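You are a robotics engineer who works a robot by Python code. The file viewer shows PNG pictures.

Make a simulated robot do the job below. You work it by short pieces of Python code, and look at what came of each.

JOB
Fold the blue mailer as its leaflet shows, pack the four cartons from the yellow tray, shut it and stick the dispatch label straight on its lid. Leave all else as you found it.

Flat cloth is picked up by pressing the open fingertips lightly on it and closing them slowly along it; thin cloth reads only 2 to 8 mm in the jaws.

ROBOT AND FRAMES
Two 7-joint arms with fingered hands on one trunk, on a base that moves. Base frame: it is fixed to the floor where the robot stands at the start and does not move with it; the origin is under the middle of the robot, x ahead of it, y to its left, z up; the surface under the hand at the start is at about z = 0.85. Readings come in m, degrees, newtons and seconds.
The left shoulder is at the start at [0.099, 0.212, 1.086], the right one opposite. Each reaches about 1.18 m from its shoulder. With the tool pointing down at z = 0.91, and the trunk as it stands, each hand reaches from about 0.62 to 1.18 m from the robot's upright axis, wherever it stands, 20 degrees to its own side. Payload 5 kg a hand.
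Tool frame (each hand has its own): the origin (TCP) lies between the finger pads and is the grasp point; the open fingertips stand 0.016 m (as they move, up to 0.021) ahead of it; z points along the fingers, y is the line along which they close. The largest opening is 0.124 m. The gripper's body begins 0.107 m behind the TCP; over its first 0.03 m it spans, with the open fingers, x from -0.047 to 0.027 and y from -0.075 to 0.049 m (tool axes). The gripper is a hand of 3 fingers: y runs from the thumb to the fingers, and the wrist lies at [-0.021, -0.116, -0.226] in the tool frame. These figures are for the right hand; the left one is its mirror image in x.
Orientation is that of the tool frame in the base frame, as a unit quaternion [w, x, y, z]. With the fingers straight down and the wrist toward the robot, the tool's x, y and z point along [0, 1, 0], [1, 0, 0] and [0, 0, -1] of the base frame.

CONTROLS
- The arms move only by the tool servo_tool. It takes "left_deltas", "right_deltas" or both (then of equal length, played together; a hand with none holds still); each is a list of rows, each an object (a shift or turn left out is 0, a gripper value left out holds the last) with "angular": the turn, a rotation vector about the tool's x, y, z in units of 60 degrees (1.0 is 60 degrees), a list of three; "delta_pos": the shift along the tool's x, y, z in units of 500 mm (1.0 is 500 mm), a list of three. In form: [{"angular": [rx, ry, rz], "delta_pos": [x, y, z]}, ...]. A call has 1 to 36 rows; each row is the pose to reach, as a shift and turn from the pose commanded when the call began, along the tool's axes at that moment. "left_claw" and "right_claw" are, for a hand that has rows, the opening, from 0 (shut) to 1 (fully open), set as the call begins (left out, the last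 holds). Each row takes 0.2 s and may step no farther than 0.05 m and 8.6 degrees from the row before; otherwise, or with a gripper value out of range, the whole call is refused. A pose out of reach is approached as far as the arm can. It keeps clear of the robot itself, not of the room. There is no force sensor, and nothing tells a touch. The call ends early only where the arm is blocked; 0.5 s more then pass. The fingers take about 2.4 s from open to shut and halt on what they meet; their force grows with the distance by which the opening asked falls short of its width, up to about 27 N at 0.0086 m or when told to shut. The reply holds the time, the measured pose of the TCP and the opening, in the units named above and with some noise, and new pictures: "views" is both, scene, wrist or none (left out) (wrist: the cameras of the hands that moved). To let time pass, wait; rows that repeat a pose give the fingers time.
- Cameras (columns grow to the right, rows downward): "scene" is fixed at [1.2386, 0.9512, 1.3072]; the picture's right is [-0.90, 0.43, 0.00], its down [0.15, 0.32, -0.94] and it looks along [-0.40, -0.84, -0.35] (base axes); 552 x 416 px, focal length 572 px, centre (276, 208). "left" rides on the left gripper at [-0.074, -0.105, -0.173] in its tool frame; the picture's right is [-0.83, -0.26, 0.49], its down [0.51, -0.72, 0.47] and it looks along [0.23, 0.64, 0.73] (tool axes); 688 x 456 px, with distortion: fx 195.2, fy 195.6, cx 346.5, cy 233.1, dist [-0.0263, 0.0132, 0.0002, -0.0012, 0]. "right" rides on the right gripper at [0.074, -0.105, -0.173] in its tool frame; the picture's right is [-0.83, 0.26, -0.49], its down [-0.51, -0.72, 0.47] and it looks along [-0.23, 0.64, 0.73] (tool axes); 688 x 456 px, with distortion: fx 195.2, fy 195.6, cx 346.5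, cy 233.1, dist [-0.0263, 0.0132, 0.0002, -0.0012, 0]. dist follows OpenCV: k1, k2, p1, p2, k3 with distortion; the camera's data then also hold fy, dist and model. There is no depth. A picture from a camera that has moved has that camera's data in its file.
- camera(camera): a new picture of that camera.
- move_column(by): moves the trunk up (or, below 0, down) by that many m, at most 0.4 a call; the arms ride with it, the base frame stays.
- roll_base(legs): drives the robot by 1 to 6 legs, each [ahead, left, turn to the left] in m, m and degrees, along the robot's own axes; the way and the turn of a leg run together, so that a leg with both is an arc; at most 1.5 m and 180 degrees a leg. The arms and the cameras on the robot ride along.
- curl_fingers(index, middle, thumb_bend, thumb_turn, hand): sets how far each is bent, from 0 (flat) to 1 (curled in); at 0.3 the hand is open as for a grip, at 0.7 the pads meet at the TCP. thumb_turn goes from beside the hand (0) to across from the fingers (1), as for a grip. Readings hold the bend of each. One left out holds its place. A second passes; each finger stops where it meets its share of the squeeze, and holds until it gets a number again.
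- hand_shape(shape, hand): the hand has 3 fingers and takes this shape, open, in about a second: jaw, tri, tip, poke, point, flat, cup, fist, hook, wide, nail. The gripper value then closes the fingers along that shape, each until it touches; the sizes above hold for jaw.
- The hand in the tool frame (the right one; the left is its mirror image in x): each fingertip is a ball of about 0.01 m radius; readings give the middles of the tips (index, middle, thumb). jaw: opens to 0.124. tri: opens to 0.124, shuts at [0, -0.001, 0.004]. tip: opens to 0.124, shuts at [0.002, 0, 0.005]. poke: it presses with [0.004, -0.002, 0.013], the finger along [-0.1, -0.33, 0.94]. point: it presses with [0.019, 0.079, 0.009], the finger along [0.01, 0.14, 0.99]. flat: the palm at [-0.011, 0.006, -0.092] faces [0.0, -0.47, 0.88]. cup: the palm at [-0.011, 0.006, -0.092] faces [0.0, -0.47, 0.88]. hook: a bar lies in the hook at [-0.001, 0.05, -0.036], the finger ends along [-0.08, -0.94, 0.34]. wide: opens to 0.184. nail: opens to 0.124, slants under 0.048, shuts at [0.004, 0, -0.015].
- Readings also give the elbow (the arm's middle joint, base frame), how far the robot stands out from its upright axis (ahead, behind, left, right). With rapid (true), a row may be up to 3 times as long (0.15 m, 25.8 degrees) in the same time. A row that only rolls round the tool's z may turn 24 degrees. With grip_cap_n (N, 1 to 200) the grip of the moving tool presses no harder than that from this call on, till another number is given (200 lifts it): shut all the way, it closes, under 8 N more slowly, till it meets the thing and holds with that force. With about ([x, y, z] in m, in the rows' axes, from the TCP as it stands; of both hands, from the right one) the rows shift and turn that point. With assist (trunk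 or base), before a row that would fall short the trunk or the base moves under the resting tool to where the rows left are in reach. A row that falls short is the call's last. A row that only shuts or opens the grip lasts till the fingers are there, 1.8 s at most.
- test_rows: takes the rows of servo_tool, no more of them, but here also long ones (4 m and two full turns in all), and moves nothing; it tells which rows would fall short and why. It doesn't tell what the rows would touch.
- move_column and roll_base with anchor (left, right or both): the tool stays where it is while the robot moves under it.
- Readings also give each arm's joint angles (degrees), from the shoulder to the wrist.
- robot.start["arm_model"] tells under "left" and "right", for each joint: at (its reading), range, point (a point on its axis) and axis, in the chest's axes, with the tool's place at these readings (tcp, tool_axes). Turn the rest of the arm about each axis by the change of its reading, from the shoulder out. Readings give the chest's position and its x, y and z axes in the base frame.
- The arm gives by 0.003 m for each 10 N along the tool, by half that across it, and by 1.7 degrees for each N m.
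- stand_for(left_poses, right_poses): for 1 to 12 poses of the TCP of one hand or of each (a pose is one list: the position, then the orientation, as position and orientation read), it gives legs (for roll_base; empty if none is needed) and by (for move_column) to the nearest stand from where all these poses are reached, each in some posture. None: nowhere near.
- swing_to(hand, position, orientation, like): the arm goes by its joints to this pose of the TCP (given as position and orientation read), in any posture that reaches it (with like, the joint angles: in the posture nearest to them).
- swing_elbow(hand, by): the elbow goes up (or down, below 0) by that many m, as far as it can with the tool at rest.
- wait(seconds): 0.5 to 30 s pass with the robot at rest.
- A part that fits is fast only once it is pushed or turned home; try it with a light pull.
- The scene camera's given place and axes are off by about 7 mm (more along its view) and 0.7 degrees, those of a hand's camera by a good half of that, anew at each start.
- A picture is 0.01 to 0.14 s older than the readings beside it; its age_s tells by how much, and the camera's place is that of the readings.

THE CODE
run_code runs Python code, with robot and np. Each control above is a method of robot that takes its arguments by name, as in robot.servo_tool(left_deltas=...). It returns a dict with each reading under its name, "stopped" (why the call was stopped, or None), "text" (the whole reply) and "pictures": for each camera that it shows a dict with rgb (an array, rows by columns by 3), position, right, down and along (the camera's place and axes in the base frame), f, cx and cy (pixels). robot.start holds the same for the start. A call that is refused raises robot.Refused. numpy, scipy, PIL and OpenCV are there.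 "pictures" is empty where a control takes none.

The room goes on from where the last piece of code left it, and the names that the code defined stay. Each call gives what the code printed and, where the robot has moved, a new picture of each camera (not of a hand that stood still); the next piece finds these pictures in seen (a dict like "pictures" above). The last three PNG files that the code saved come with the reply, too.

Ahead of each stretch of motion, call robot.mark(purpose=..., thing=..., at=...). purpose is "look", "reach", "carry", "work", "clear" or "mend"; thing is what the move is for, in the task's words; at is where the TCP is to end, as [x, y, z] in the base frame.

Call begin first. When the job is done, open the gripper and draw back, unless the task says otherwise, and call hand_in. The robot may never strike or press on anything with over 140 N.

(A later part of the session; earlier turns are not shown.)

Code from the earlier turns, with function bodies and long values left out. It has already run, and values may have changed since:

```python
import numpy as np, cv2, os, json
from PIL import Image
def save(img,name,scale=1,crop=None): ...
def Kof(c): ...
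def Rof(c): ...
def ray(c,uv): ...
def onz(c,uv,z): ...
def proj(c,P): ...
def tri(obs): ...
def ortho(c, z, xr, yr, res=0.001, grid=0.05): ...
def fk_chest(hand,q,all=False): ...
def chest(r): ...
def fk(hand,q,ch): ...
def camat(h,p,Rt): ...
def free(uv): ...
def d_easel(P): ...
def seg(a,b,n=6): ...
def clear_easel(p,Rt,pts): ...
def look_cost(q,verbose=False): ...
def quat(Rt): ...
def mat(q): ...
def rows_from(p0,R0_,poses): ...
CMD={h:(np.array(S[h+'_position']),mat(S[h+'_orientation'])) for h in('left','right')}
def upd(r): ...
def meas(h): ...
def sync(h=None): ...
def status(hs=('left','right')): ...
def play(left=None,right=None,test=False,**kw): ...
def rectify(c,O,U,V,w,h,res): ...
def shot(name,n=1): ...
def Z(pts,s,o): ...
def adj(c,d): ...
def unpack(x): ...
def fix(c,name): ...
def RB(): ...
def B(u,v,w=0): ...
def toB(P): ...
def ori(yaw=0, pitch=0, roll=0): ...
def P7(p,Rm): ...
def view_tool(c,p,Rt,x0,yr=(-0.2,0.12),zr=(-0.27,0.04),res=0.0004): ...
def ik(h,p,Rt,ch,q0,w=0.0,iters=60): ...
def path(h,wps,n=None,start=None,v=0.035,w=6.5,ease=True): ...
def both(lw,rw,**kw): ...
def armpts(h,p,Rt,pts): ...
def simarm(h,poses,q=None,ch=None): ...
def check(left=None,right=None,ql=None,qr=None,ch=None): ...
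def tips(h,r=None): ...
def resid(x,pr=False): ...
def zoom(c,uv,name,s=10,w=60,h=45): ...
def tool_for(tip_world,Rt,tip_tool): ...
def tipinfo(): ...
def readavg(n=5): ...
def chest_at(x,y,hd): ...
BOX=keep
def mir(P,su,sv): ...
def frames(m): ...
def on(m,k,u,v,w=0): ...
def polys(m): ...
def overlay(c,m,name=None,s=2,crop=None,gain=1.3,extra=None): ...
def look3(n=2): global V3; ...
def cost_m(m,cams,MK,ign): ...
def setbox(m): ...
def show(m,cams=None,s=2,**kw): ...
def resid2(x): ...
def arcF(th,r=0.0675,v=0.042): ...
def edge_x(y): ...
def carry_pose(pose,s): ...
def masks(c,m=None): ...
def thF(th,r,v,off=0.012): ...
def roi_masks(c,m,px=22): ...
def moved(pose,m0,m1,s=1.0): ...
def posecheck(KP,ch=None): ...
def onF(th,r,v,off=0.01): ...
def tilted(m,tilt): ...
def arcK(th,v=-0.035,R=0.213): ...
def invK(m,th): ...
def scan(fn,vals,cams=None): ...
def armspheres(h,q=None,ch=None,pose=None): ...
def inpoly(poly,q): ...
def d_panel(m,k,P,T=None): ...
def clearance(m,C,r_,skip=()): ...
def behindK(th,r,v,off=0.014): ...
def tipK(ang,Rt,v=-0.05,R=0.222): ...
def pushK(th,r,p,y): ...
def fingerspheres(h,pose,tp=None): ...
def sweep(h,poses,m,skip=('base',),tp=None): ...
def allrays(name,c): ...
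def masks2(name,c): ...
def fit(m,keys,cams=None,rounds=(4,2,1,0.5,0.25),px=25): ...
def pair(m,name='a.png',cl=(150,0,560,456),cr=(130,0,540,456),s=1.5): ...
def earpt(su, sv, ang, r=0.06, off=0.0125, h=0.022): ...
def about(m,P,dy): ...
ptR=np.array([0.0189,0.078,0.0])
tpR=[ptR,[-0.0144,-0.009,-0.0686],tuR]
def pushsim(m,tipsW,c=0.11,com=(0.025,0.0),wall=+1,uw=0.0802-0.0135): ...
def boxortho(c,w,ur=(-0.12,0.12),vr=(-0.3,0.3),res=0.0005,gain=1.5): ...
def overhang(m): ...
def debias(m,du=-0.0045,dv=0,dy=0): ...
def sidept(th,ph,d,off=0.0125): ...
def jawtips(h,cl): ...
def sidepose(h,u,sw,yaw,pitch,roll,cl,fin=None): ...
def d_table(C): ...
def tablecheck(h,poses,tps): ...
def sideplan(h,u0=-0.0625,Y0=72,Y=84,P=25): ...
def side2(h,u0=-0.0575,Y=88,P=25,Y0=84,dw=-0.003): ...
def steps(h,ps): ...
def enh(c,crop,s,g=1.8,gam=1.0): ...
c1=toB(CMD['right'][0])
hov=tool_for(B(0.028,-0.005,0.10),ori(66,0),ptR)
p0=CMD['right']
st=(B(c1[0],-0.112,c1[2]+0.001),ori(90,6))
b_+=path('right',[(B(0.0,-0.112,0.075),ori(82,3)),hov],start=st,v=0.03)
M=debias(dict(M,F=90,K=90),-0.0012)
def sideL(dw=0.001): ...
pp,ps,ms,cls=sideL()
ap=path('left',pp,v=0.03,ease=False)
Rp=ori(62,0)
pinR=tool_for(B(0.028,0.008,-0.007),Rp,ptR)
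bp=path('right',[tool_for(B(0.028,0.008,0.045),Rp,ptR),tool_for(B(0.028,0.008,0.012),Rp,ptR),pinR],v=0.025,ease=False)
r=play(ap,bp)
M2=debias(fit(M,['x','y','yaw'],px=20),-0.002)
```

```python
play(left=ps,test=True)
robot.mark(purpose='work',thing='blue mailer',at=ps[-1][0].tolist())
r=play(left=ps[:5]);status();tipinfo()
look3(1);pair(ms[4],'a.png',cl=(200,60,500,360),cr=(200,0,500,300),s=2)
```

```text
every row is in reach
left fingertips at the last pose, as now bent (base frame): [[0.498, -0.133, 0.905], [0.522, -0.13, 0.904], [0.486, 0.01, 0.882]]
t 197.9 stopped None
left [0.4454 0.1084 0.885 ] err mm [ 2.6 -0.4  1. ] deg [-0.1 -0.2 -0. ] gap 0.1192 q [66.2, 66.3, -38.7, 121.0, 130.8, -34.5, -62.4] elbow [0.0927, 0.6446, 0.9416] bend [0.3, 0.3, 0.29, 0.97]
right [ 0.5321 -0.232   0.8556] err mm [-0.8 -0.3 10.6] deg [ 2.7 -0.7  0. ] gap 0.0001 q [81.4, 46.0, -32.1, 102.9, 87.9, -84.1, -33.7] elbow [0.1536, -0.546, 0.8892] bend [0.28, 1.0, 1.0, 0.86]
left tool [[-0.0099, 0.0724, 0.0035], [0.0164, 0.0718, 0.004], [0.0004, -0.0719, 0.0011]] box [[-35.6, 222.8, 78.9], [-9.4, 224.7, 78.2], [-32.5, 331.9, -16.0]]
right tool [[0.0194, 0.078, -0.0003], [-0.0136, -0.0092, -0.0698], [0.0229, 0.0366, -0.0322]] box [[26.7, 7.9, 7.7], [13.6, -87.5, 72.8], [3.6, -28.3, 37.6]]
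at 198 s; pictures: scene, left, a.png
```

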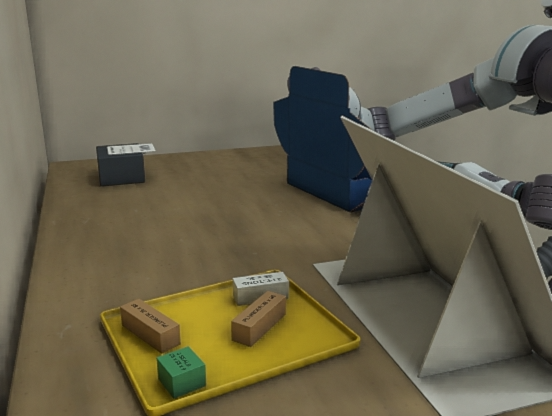

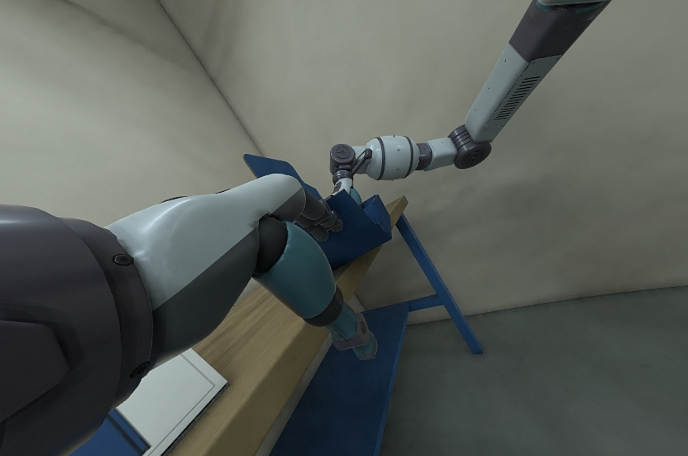

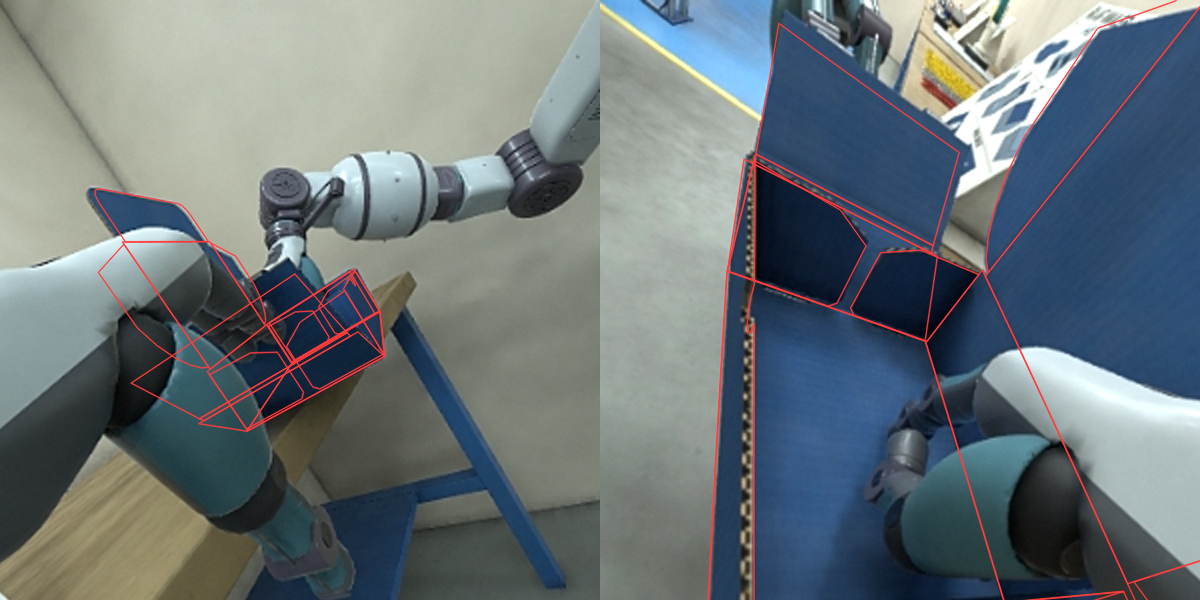

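```python
pp,ps,ms,cls=sideL(dw=-0.001)
r=play(left=ps[5:],left_claw=0.45);status();tipinfo()
look3(2);pair(ms[-1],'a.png',cl=(200,60,500,360),cr=(200,0,500,300),s=2)
```

```text
t 201.2 stopped None
left [ 0.4971 -0.0611  0.8948] err mm [ 1.4 -1.  -0.8] deg [-0.1 -0.3  0. ] gap 0.0533 q [106.6, 40.6, -68.3, 111.2, 89.7, -57.4, -13.0] elbow [0.3186, 0.4874, 0.9997] bend [0.53, 0.53, 0.54, 1.0]
right [ 0.5322 -0.2318  0.8556] err mm [-0.7 -0.1 10.6] deg [ 2.8 -0.7 -0.1] gap 0.0001 q [81.5, 46.0, -32.1, 103.0, 87.9, -84.1, -33.5] elbow [0.155, -0.5447, 0.8887] bend [0.28, 1.0, 1.0, 0.86]
left tool [[-0.0094, 0.0364, 0.0033], [0.0149, 0.0374, 0.0047], [-0.0001, -0.0338, 0.003]] box [[-12.1, 67.8, 45.9], [12.2, 66.6, 44.8], [-2.8, 137.0, 33.9]]
right tool [[0.0194, 0.078, -0.0003], [-0.0136, -0.0092, -0.0698], [0.0229, 0.0366, -0.0322]] box [[26.9, 8.1, 7.9], [13.7, -87.5, 72.8], [3.8, -28.2, 37.7]]
at 201 s; pictures: scene, left, a.png
```

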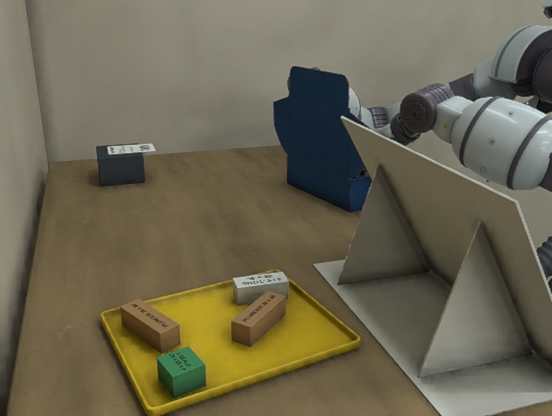

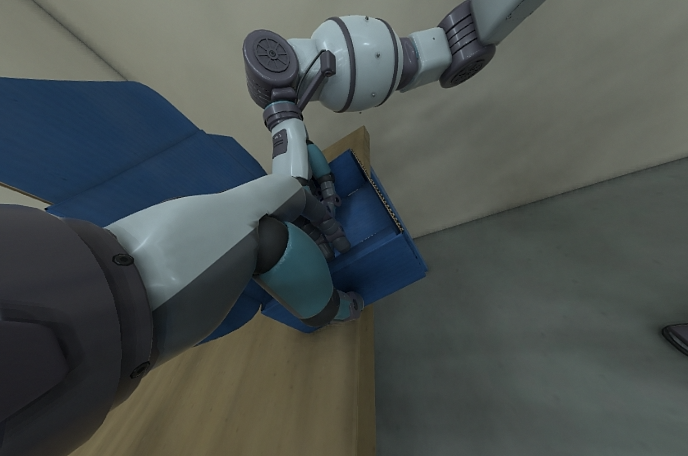

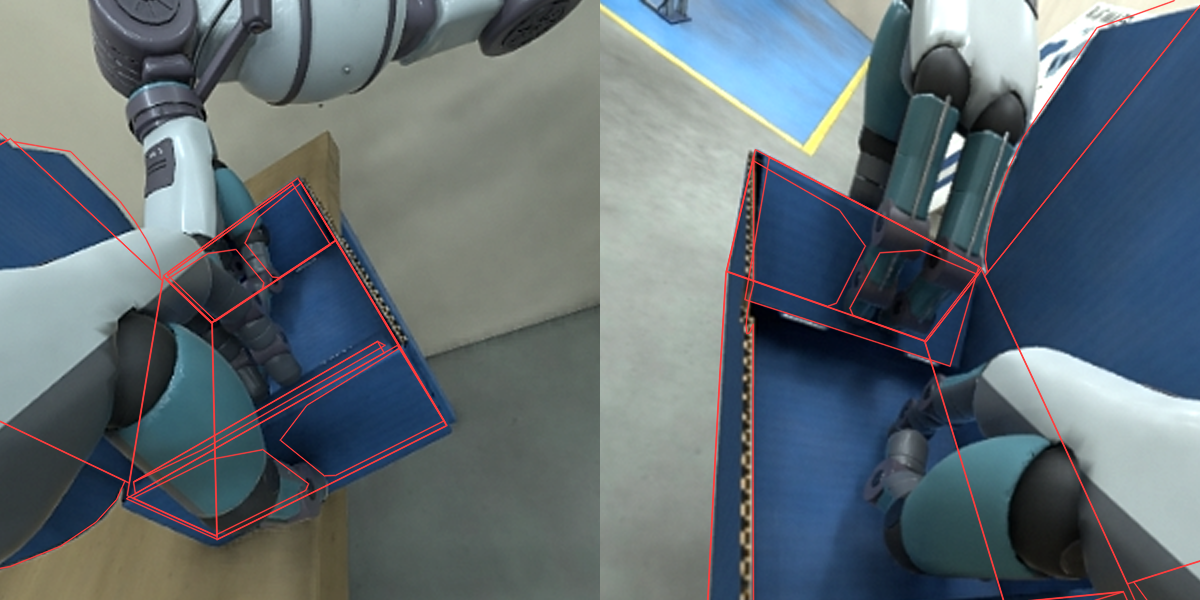

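```python
cur=toB(CMD['left'][0]);print(cur)
fin_=[(B(cur[0],cur[1]+(0.122-cur[1])*s,cur[2]+(0.0225-cur[2])*s),ori(-90,10*(1-s),0)) for s in(0.35,0.7,0.92,1,1,1,1,1,1,1)]
r=play(left=fin_,left_claw=0.0,grip_cap_n=200);status();tipinfo()
look3(3);pair(dict(M,SL=90,IL=180),'a.png',cl=(200,60,500,360),cr=(200,0,500,300),s=2)
Image.fromarray(enh(V3['right'],(260,60,400,200),7,2.2)).save('b.png')
```

```text
[-0.004       0.10537657  0.04364447]
t 203.7 stopped None
left [ 0.4937 -0.0468  0.8738] err mm [ 0.4 -3.1 -0.7] deg [-0.3 -0.1  0.1] gap 0.0304 q [109.6, 38.6, -71.7, 109.9, 87.7, -65.0, -10.4] elbow [0.3341, 0.4733, 1.012] bend [0.6, 0.6, 0.62, 1.0]
right [ 0.5322 -0.2316  0.8556] err mm [-0.7  0.1 10.6] deg [ 2.8 -0.7 -0.1] gap 0.1188 q [81.5, 46.0, -32.1, 103.0, 87.9, -84.1, -33.5] elbow [0.155, -0.5447, 0.8887] bend [0.28, 1.0, 1.0, 0.86]
left tool [[-0.0071, 0.0248, 0.003], [0.0173, 0.0255, 0.0046], [-0.0018, -0.018, 0.0025]] box [[-11.1, 94.0, 18.9], [13.3, 93.4, 17.4], [-5.9, 136.9, 19.2]]
right tool [[0.0194, 0.078, -0.0003], [-0.0136, -0.0092, -0.0698], [0.0229, 0.0366, -0.0322]] box [[27.0, 8.3, 7.9], [13.7, -87.3, 72.8], [3.8, -28.0, 37.7]]
at 204 s; pictures: scene, left, a.png, b.png
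```

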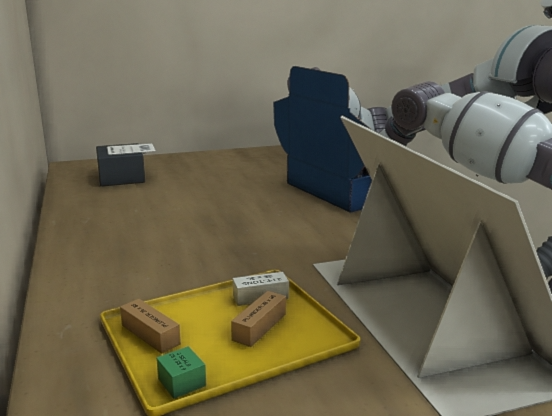

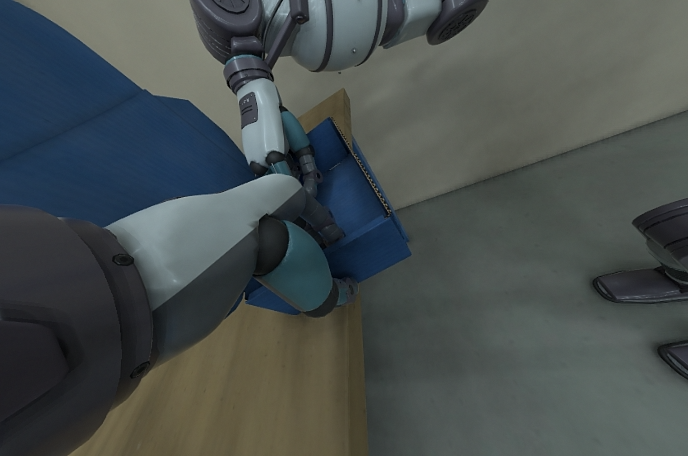

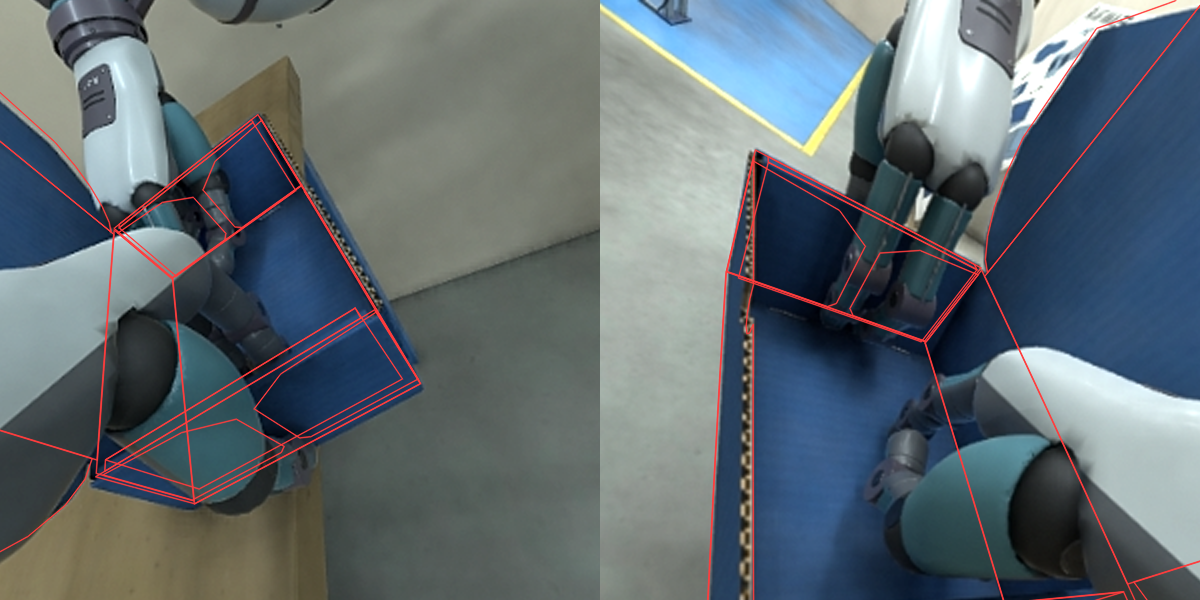

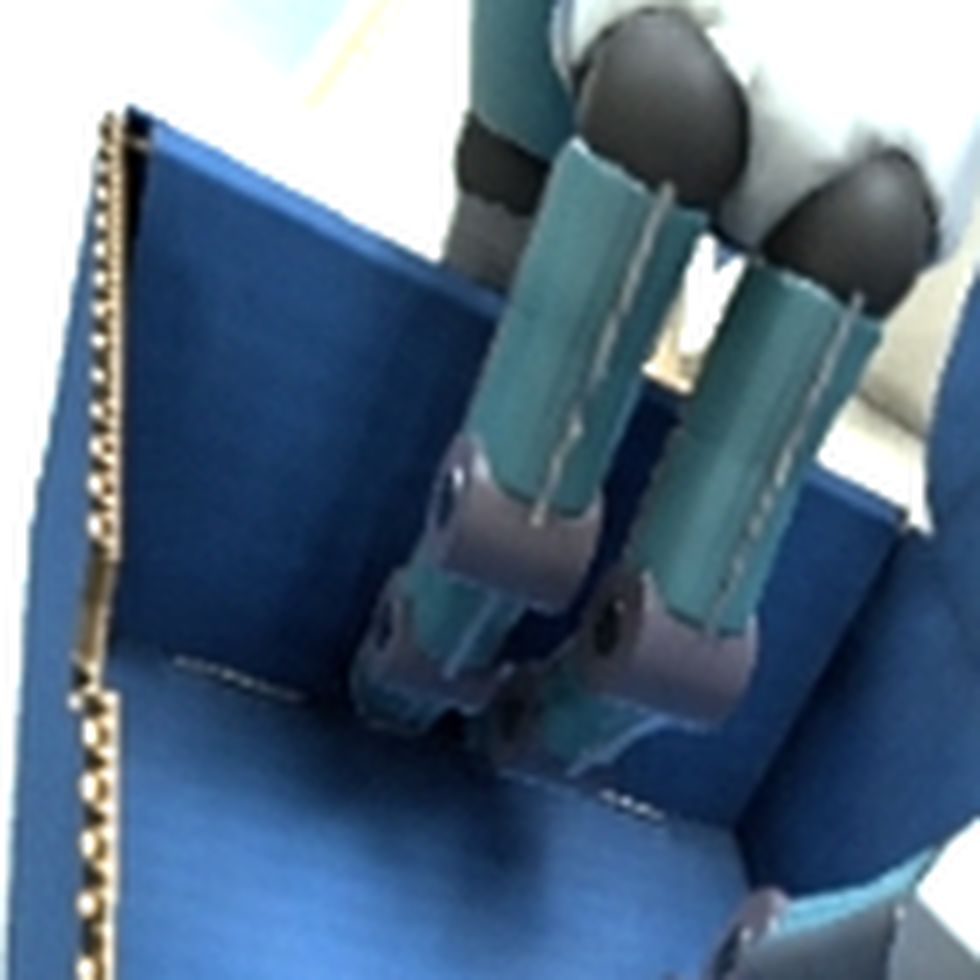

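```python
r=robot.wait(seconds=0.7);upd(r);status(('left',));tipinfo()
look3(3)
Image.fromarray(enh(V3['right'],(260,60,400,200),7,2.2)).save('b.png')
```

```text
t 204.5 stopped None
left [ 0.4938 -0.0463  0.8737] err mm [ 0.5 -2.6 -0.8] deg [-0.5 -0.   0.1] gap 0.0292 q [109.5, 38.7, -71.7, 109.9, 87.7, -65.0, -10.3] elbow [0.3325, 0.473, 1.0122] bend [0.61, 0.6, 0.63, 1.0]
left tool [[-0.0082, 0.0232, 0.004], [0.0141, 0.025, 0.0042], [-0.0014, -0.0177, 0.0021]] box [[-12.0, 96.1, 17.9], [10.3, 94.3, 17.7], [-5.3, 137.0, 19.5]]
right tool [[0.0194, 0.078, -0.0003], [-0.0136, -0.0092, -0.0698], [0.0229, 0.0366, -0.0322]] box [[27.0, 8.4, 8.0], [13.7, -87.2, 72.9], [3.8, -27.9, 37.8]]
at 206 s; pictures: scene, right, left, b.png
```

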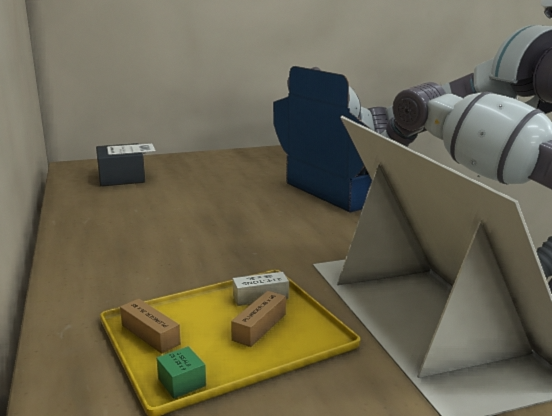

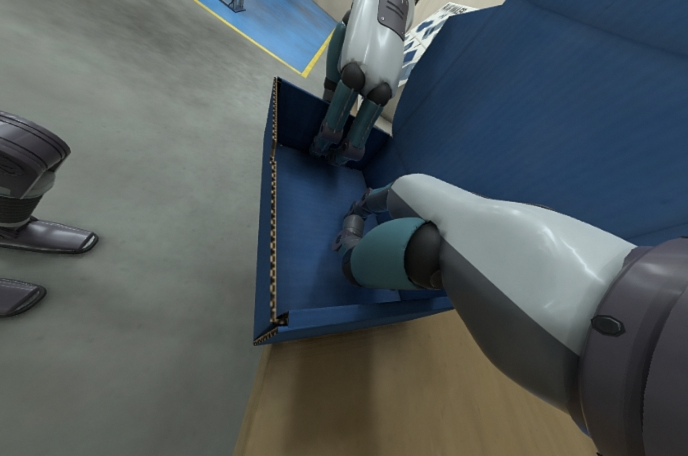

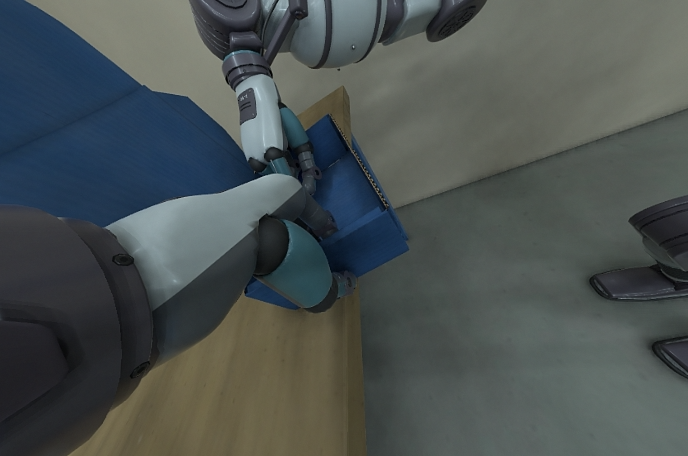

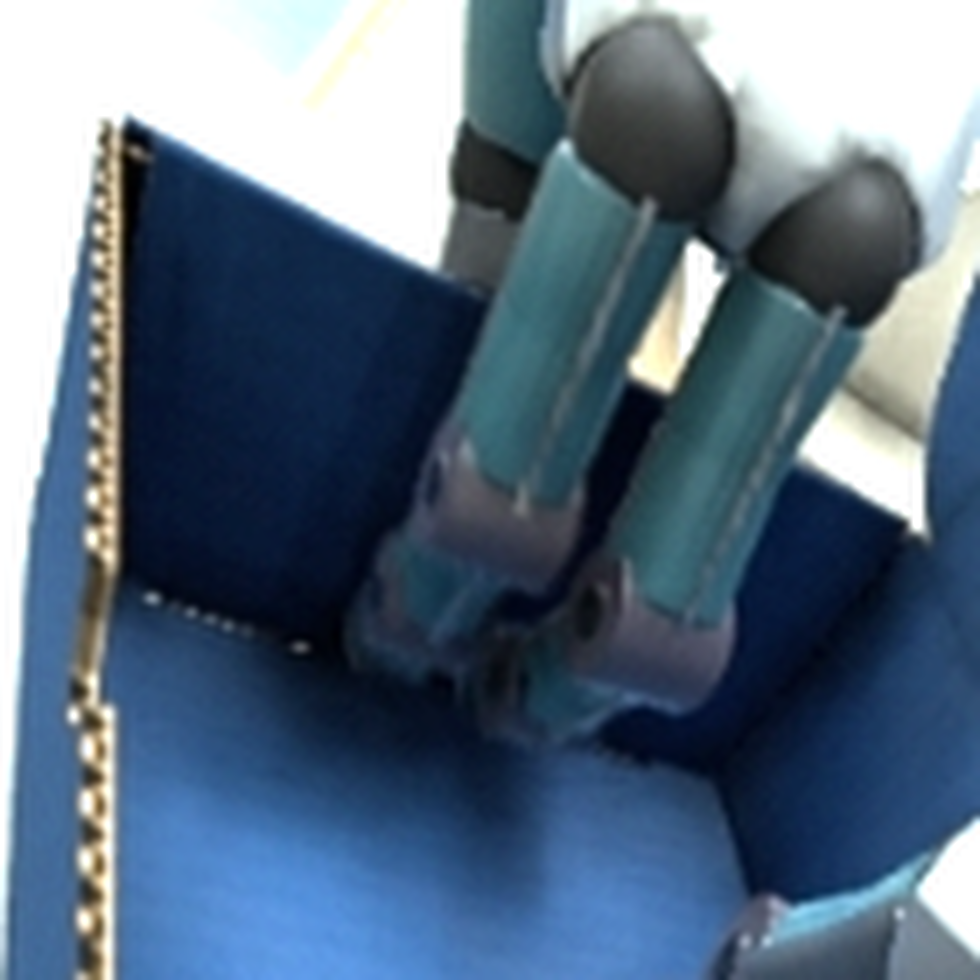

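```python
M.update(SL=90,IL=180)
Mt=dict(M,x=0.585,y=-0.188,yaw=-4.0);print(overhang(Mt))
def blend(m0,m1,s): return dict(m0,**{k:m0[k]+(m1[k]-m0[k])*s for k in('x','y','yaw')})
L0p=(CMD['left'][0]+RB()@[0,-0.002,0.002],CMD['left'][1])
sfr=[0,0]+list(0.5-0.5*np.cos(np.pi*np.arange(1,7)/6))+[1,1,1]
a_=[CMD['left']]+[moved(L0p,M,Mt,s) for s in sfr[1:]]
tipB=[(0.028,0.008,0.008),(0.026,0.009,0.02),(0.02,0.012,0.024),(0.012,0.016,0.025),(0.004,0.02,0.025),(-0.002,0.024,0.024),(-0.006,0.028,0.022),(-0.008,0.03,0.018),(-0.008,0.03,0.008),(-0.008,0.03,-0.003),(-0.008,0.03,-0.010)]
b_=[moved(tool_for(B(*t),ori(62-4*s,0),ptR),M,Mt,s) for t,s in zip(tipB,sfr)]
ms=[blend(M,Mt,s) for s in sfr]
sweep('right',b_,ms,tp=tpR);check(a_,b_);steps('left',a_);steps('right',b_)
play(a_,b_,test=True);
```

```text
[-0.009, -0.026, -0.043]
right [(0.012, 'PR', 16), (0.021, 'IR', 18), (0.026, 'IR', 18), (0.03, 'IR', 18), (0.033, 'IR', 18), (0.033, 'F', 22), (0.028, 'F', 22), (0.025, 'F', 22), (0.024, 'F', 22), (0.018, 'F', 16), (0.015, 'F', 16)]
left n 11 err 0.0 margin 34 easel 0.077 @ 10 wall 0.697 table 0.063 q end [107.  28. -64.  88.  94. -76. -35.] elbow [0.36 0.39 0.99]
right n 11 err 0.0 margin 34 easel 0.329 @ 0 wall 0.144 table 0.01 q end [ 95.  55. -55. 106.  85. -67. -15.] elbow [ 0.15 -0.59  0.98]
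arm-arm -0.007 @ 7
steps [(0.0, 0.0), (0.003, 0.0), (0.007, 0.8), (0.018, 2.3), (0.025, 3.1), (0.025, 3.1), (0.018, 2.3), (0.007, 0.8), (0.0, 0.0), (0.0, 0.0), (0.0, 0.0)]
steps [(0.015, 0.0), (0.012, 0.0), (0.005, 1.1), (0.002, 3.0), (0.005, 4.1), (0.007, 4.1), (0.007, 3.0), (0.005, 1.1), (0.01, 0.0), (0.011, 0.0), (0.007, 0.0)]
every row is in reach
left fingertips at the last pose, as now bent (base frame): [[0.581, -0.081, 0.872], [0.605, -0.084, 0.872], [0.59, -0.058, 0.874]]
right fingertips at the last pose, as now bent (base frame): [[0.578, -0.161, 0.843], [0.554, -0.248, 0.913], [0.551, -0.19, 0.875]]
at 206 s; pictures: scene
```

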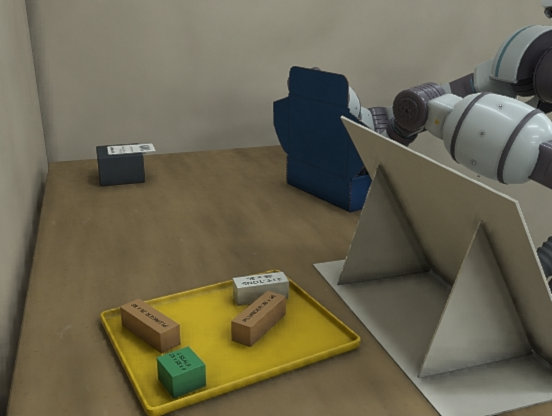

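```python
tipB=[(0.028,0.008,0.008),(0.026,0.009,0.02),(0.02,0.01,0.024),(0.014,0.012,0.025),(0.008,0.014,0.025),(0.003,0.016,0.025),(0.0,0.018,0.025),(-0.002,0.02,0.024)]
b_=[moved(tool_for(B(*t),ori(62-4*s,0),ptR),M,Mt,s) for t,s in zip(tipB,sfr)]
robot.mark(purpose='carry',thing='blue mailer',at=a_[7][0].tolist())
r=play(a_[:8],b_);status()
look3(2)
M=debias(fit(dict(Mt,SL=90,IL=180),['x','y','yaw','K','lid'],px=30),-0.003);tipinfo();print(overhang(M));pair(M,'a.png')
Image.fromarray(np.r_[boxortho(V3['left'],0),boxortho(V3['right'],0)]).save('b.png')
```

```text
t 208.4 stopped None
left [ 0.5898 -0.0696  0.8763] err mm [ 0.4 -1.6 -0.2] deg [-0.1 -0.3 -0. ] gap 0.0119 q [111.9, 29.2, -70.8, 88.5, 98.7, -71.2, -35.7] elbow [0.368, 0.4028, 1.0154] bend [0.68, 0.67, 0.68, 1.0]
right [ 0.5545 -0.2452  0.8782] err mm [ 0.7 -3.1  2.2] deg [-0.2  0.2  0.1] gap 0.1192 q [84.2, 46.6, -32.7, 105.1, 78.7, -83.6, -16.7] elbow [0.1615, -0.5451, 0.9013] bend [0.29, 1.0, 1.0, 0.86]
fit 2113 {'x': 0.5852, 'y': -0.1928, 'yaw': -5.2, 'K': 90.5, 'lid': -0.5}
left tool [[-0.0086, 0.0144, 0.003], [0.0155, 0.0153, 0.0043], [-0.0009, -0.0091, 0.0015]] box [[-11.9, 108.5, 21.3], [12.2, 108.1, 20.1], [-4.7, 132.1, 22.8]]
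right tool [[0.0179, 0.0764, 0.0002], [-0.0136, -0.0092, -0.0698], [0.0229, 0.0366, -0.0322]] box [[0.7, 19.8, 25.7], [-15.7, -69.6, 96.0], [-23.8, -11.7, 58.3]]
[-0.012, -0.024, -0.036]
at 208 s; pictures: scene, right, left, a.png, b.png
```

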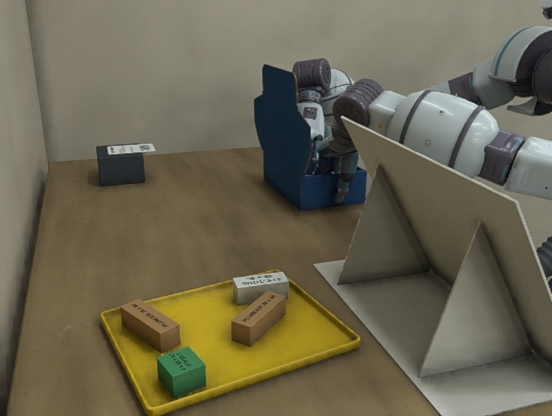

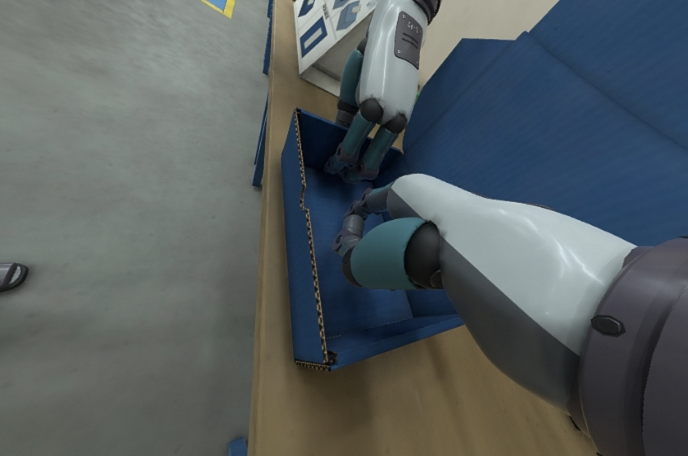

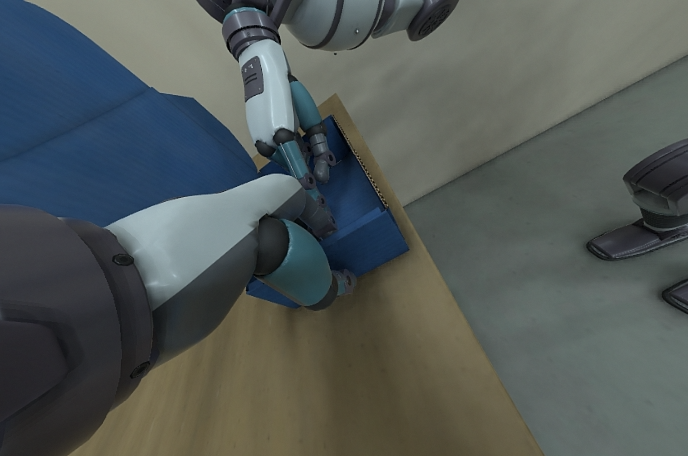

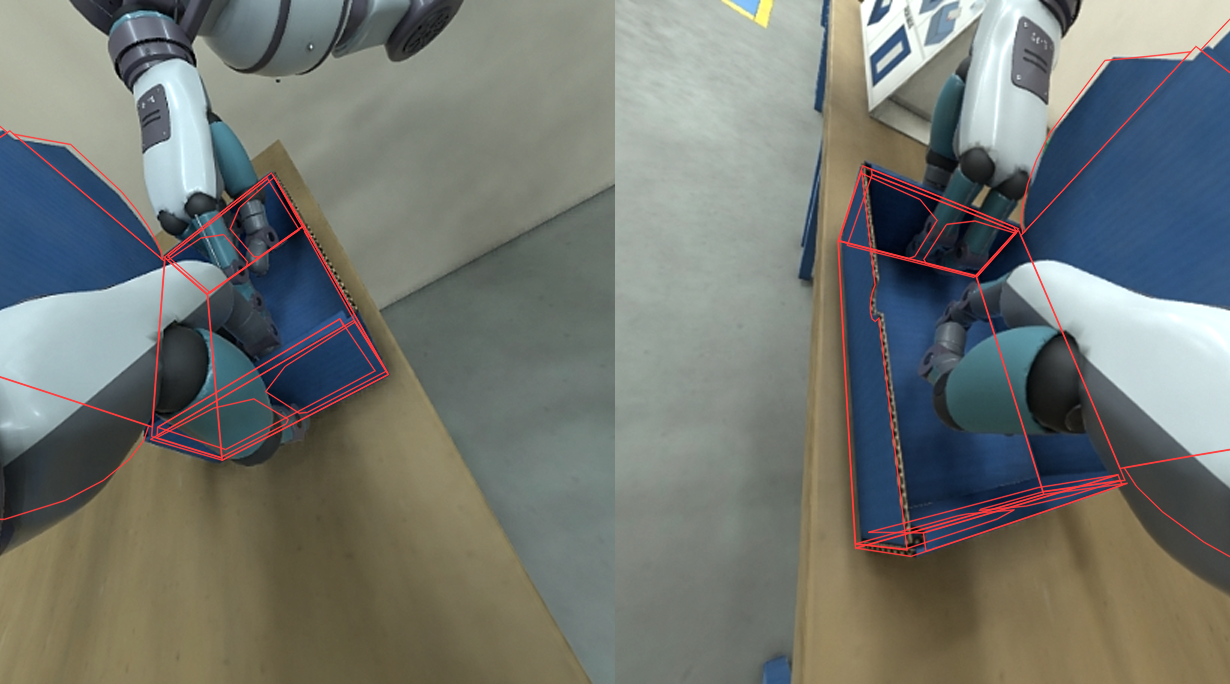

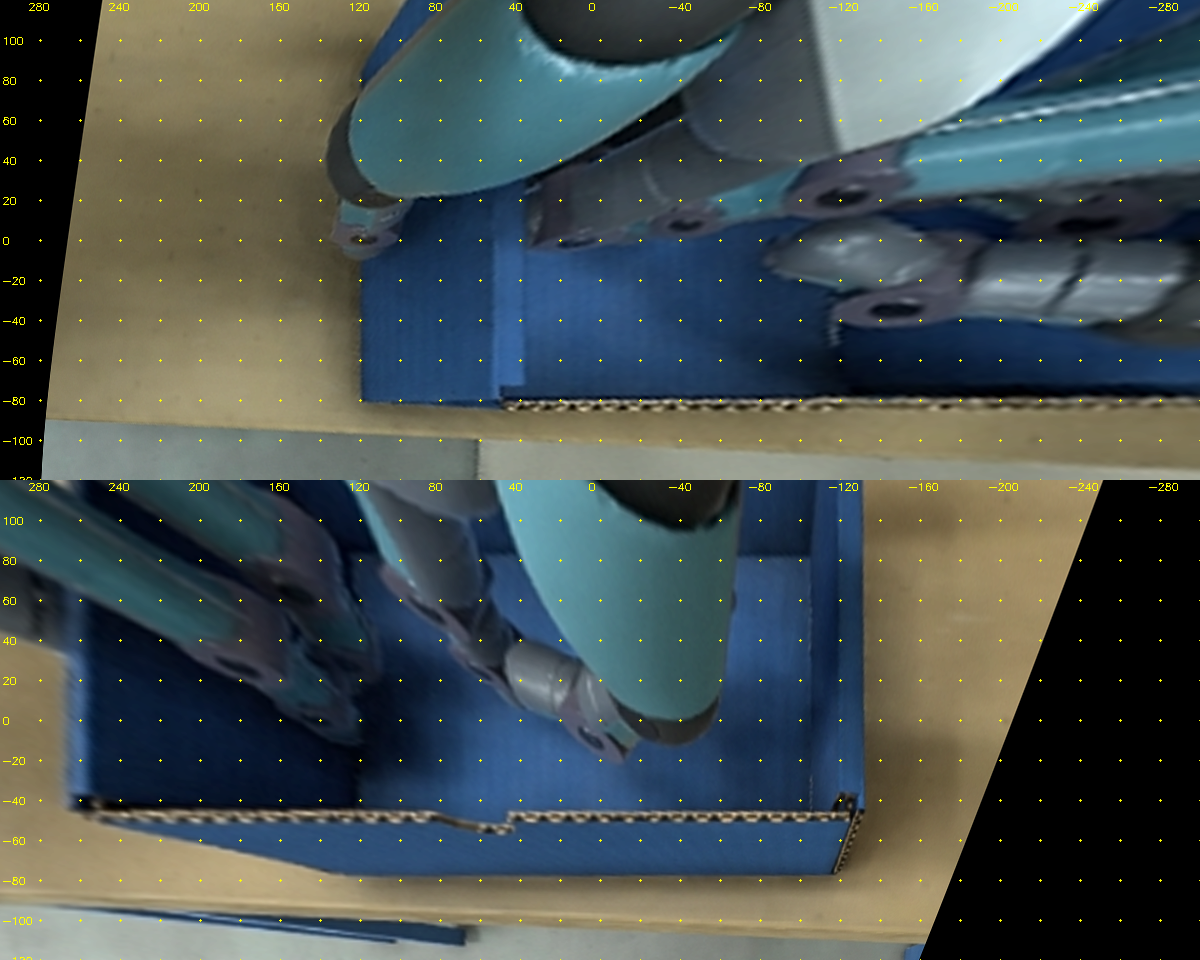

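```python
M=debias(M,0.0025,0.0033)
look3(8)
Image.fromarray(enh(V3['right'],(310,290,480,385),7,2.4)).save('a.png')
Image.fromarray(enh(V3['scene'],(90,255,370,416),5,1.2)).save('b.png')
```

```text
at 208 s; pictures: a.png, b.png
```

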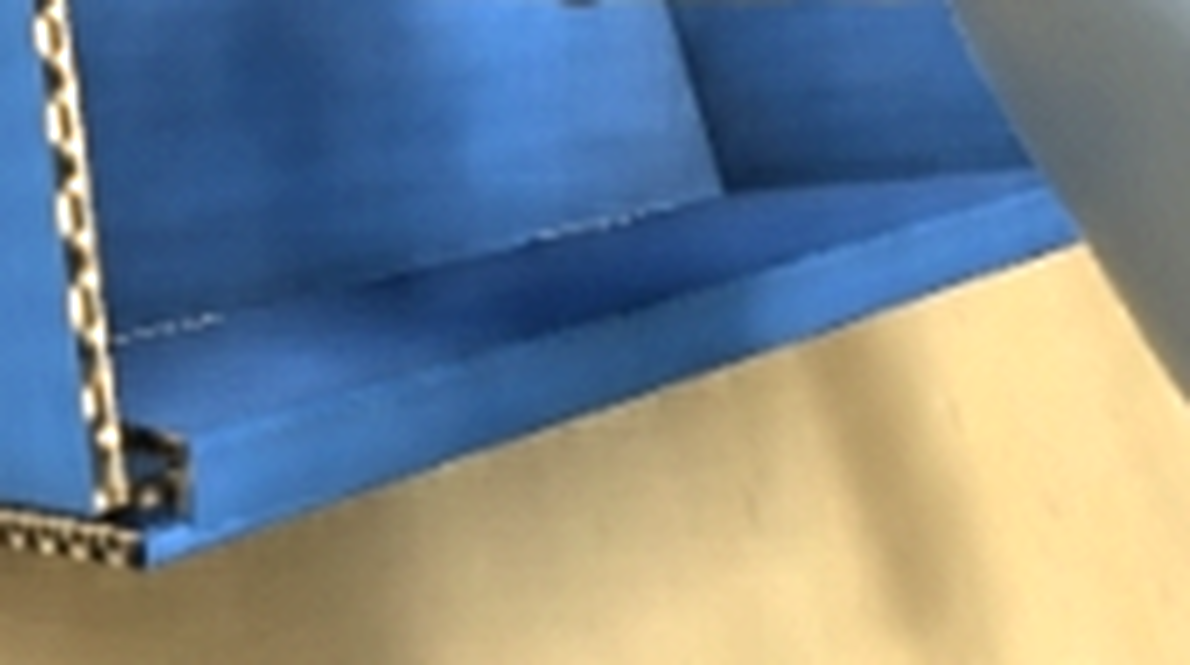

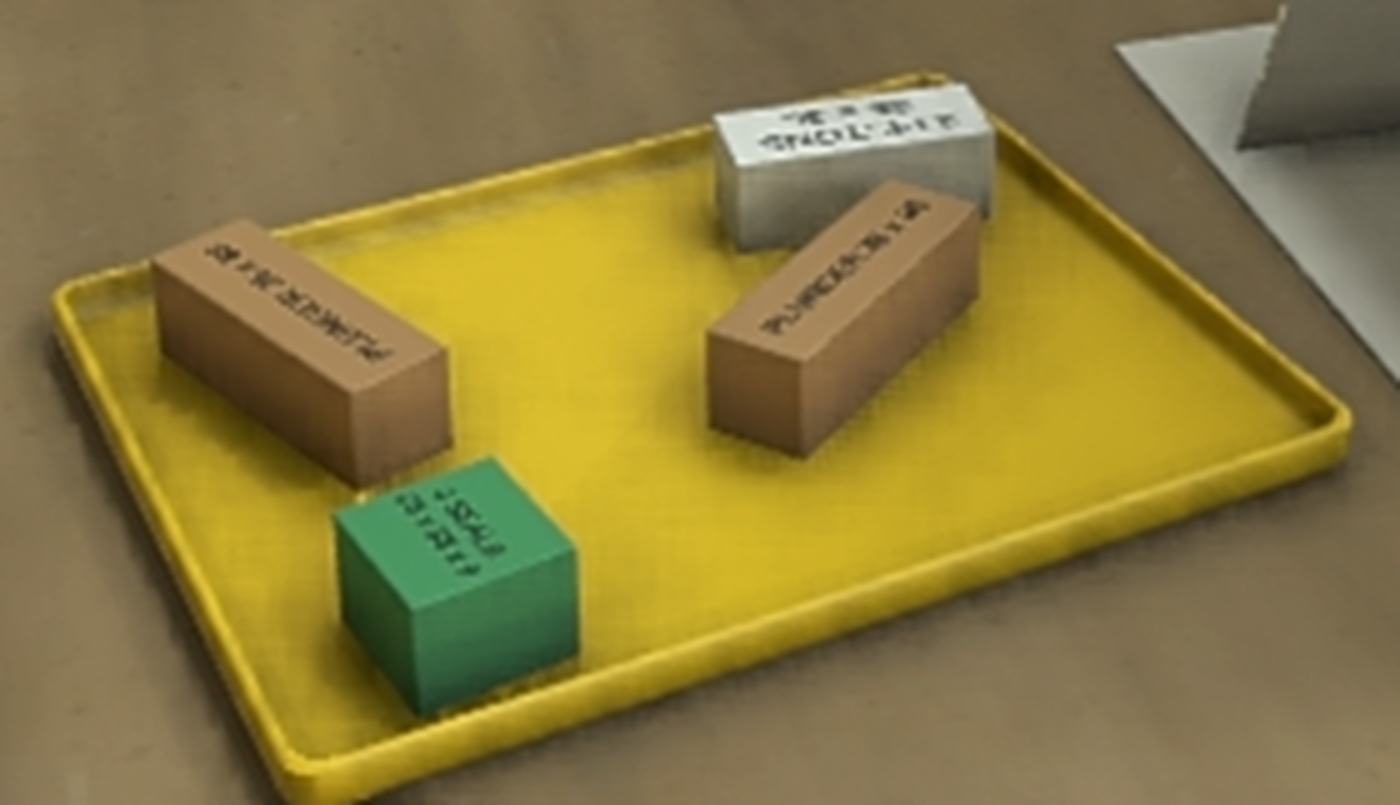

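```python
c=V3['right'];print(toB(c['position']))
def bo2(c,w,ur,vr,res,g=2.4,tick=0.005):
    us=np.arange(ur[1],ur[0],-res);vs=np.arange(vr[1],vr[0],-res)
    U,V=np.meshgrid(us,vs,indexing='ij');P=np.c_[U.ravel(),V.ravel(),np.full(U.size,w)]@RB().T+BOX['o']
    uv=(proj(c,P)-0.5).astype(np.float32)
    im=cv2.remap(c['rgb'],uv[:,0].reshape(U.shape),uv[:,1].reshape(U.shape),cv2.INTER_CUBIC)
    im=np.ascontiguousarray(np.clip(im*g,0,255).astype(np.uint8))
    for v in np.arange(np.ceil(vr[0]/tick)*tick,vr[1],tick):
        cc=int(round((vr[1]-v)/res));cv2.putText(im,f'{v*1000:.0f}',(cc-14,10),0,0.35,(255,255,0),1)
        for u in np.arange(np.ceil(ur[0]/0.01)*0.01,ur[1],0.01): cv2.drawMarker(im,(cc,int(round((ur[1]-u)/res))),(255,255,0),cv2.MARKER_CROSS,3,1)
    for u in np.arange(np.ceil(ur[0]/0.01)*0.01,ur[1],0.01): cv2.putText(im,f'{u*1000:.0f}',(2,int(round((ur[1]-u)/res))+4),0,0.35,(255,255,0),1)
    return im
Image.fromarray(np.c_[bo2(c,0,(-0.09,0.0),(-0.145,-0.09),0.0001).transpose(2,0,1),bo2(c,0.075,(-0.095,-0.005),(-0.145,-0.09),0.0001).transpose(2,0,1)].transpose(1,2,0)).save('a.png')
```

```text
[-0.13586658 -0.10279956  0.19597531]
at 208 s; pictures: a.png
```

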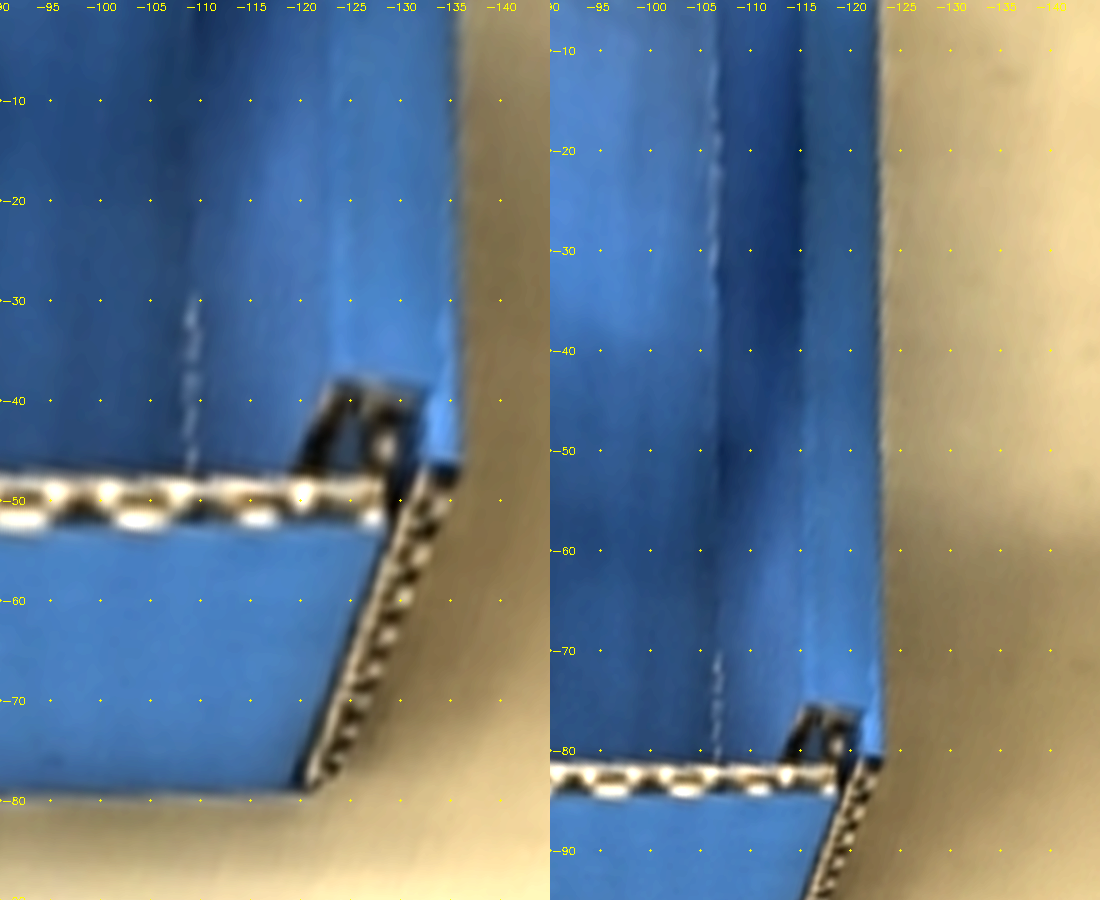

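```python
hov=(B(0.0,-0.095,0.098),ori(78,0))
b_=path('right',[tool_for(B(0.003,0.005,0.06),ori(64,0),ptR),hov],v=0.03)
sweep('right',b_,M,tp=tpR);check(None,b_)
dn=path('right',[(B(0.0,-0.114,0.07),ori(85,0)),(B(0.0,-0.1175,0.021),ori(87,0))],start=hov,n=5)
sweep('right',dn,M,tp=jawtips('right',0.6));play(right=b_+dn,test=True)
robot.mark(purpose='mend',thing='blue mailer',at=dn[-1][0].tolist())
r=play(right=b_)
r=robot.hand_shape(shape='jaw',hand='right');upd(r);tipinfo()
r=play(right=dn+[dn[-1]]*9,right_claw=0.0);status();tipinfo()
```

```text
right [(0.039, 'IR', 18), (0.043, 'lid', 14), (0.04, 'lid', 14), (0.039, 'lid', 14)]
right n 4 err 0.0 margin 31 easel 0.352 @ 0 wall 0.162 table 0.024 q end [105.  52. -51.  92. 102. -84. -39.] elbow [ 0.19 -0.57  1.01]
arm-arm 0.016 @ 0
right [(0.019, 'SR', 19), (0.028, 'SR', 19), (0.027, 'SR', 22), (0.022, 'SR', 22), (0.023, 'SR', 22)]
every row is in reach
right fingertips at the last pose, as now bent (base frame): [[0.567, -0.229, 0.874], [0.587, -0.318, 0.945], [0.557, -0.268, 0.906]]
left tool [[-0.0086, 0.0144, 0.003], [0.0155, 0.0153, 0.0043], [-0.0009, -0.0091, 0.0015]] box [[-14.4, 105.3, 21.1], [9.7, 104.9, 19.9], [-7.2, 128.9, 22.6]]
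right tool [[0.0086, 0.0699, 0.0041], [-0.0162, 0.0625, 0.0055], [0.0021, -0.0653, 0.004]] box [[6.8, -25.5, 95.4], [29.5, -37.8, 94.1], [-14.8, -159.1, 96.3]]
t 213.8 stopped None
left [ 0.5898 -0.0694  0.876 ] err mm [ 0.4 -1.4 -0.5] deg [-0.1 -0.3 -0.1] gap 0.0102 q [111.8, 29.2, -70.9, 88.5, 98.6, -71.1, -35.8] elbow [0.3692, 0.4008, 1.0166] bend [0.68, 0.67, 0.68, 1.0]
right [ 0.576  -0.3082  0.874 ] err mm [ 1.6 -1.8  1. ] deg [ 0.1 -0.  -0.2] gap 0.0351 q [89.0, 44.3, -32.7, 87.9, 93.0, -95.4, -52.4] elbow [0.1885, -0.5355, 0.9217] bend [0.6, 0.61, 0.57, 1.0]
left tool [[-0.0086, 0.0144, 0.003], [0.0166, 0.015, 0.0045], [-0.0005, -0.0082, 0.0018]] box [[-14.5, 105.4, 21.0], [10.8, 105.3, 19.6], [-6.8, 128.1, 22.2]]
right tool [[0.0078, 0.0254, 0.0049], [-0.0152, 0.0247, 0.0053], [0.0004, -0.0309, 0.0028]] box [[-4.6, -93.3, 17.2], [18.3, -95.3, 16.7], [-0.4, -149.9, 19.1]]
at 214 s; pictures: scene, right
```

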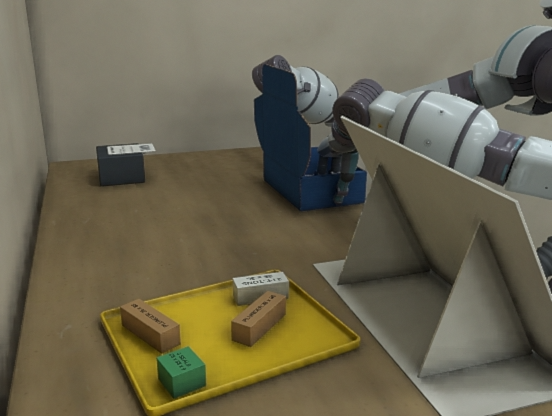

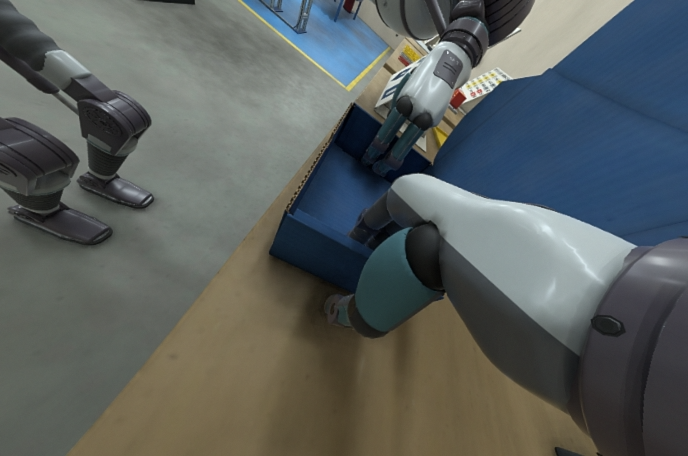

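```python
r=robot.wait(seconds=1.6);upd(r);status();tipinfo()
```

```text
t 216.5 stopped None
left [ 0.5899 -0.0691  0.8759] err mm [ 0.5 -1.1 -0.6] deg [-0.1 -0.3 -0. ] gap 0.0096 q [111.8, 29.2, -70.9, 88.5, 98.6, -71.1, -35.8] elbow [0.3692, 0.4008, 1.0166] bend [0.68, 0.67, 0.68, 1.0]
right [ 0.5761 -0.3086  0.8738] err mm [ 1.7 -2.2  0.8] deg [ 0.2 -0.  -0.2] gap 0.009 q [88.9, 44.3, -32.7, 87.9, 93.0, -95.4, -52.4] elbow [0.1885, -0.5355, 0.9217] bend [0.68, 0.67, 0.69, 1.0]
left tool [[-0.0086, 0.0144, 0.003], [0.0166, 0.015, 0.0045], [-0.0002, -0.0093, 0.0025]] box [[-14.4, 105.7, 20.9], [10.9, 105.6, 19.5], [-6.5, 129.6, 21.4]]
right tool [[0.0073, 0.0131, 0.0032], [-0.0153, 0.0163, 0.003], [-0.0005, -0.0098, 0.0022]] box [[-4.7, -106.0, 18.7], [18.1, -104.1, 18.9], [1.8, -129.3, 19.6]]
at 217 s; pictures: scene, right
```

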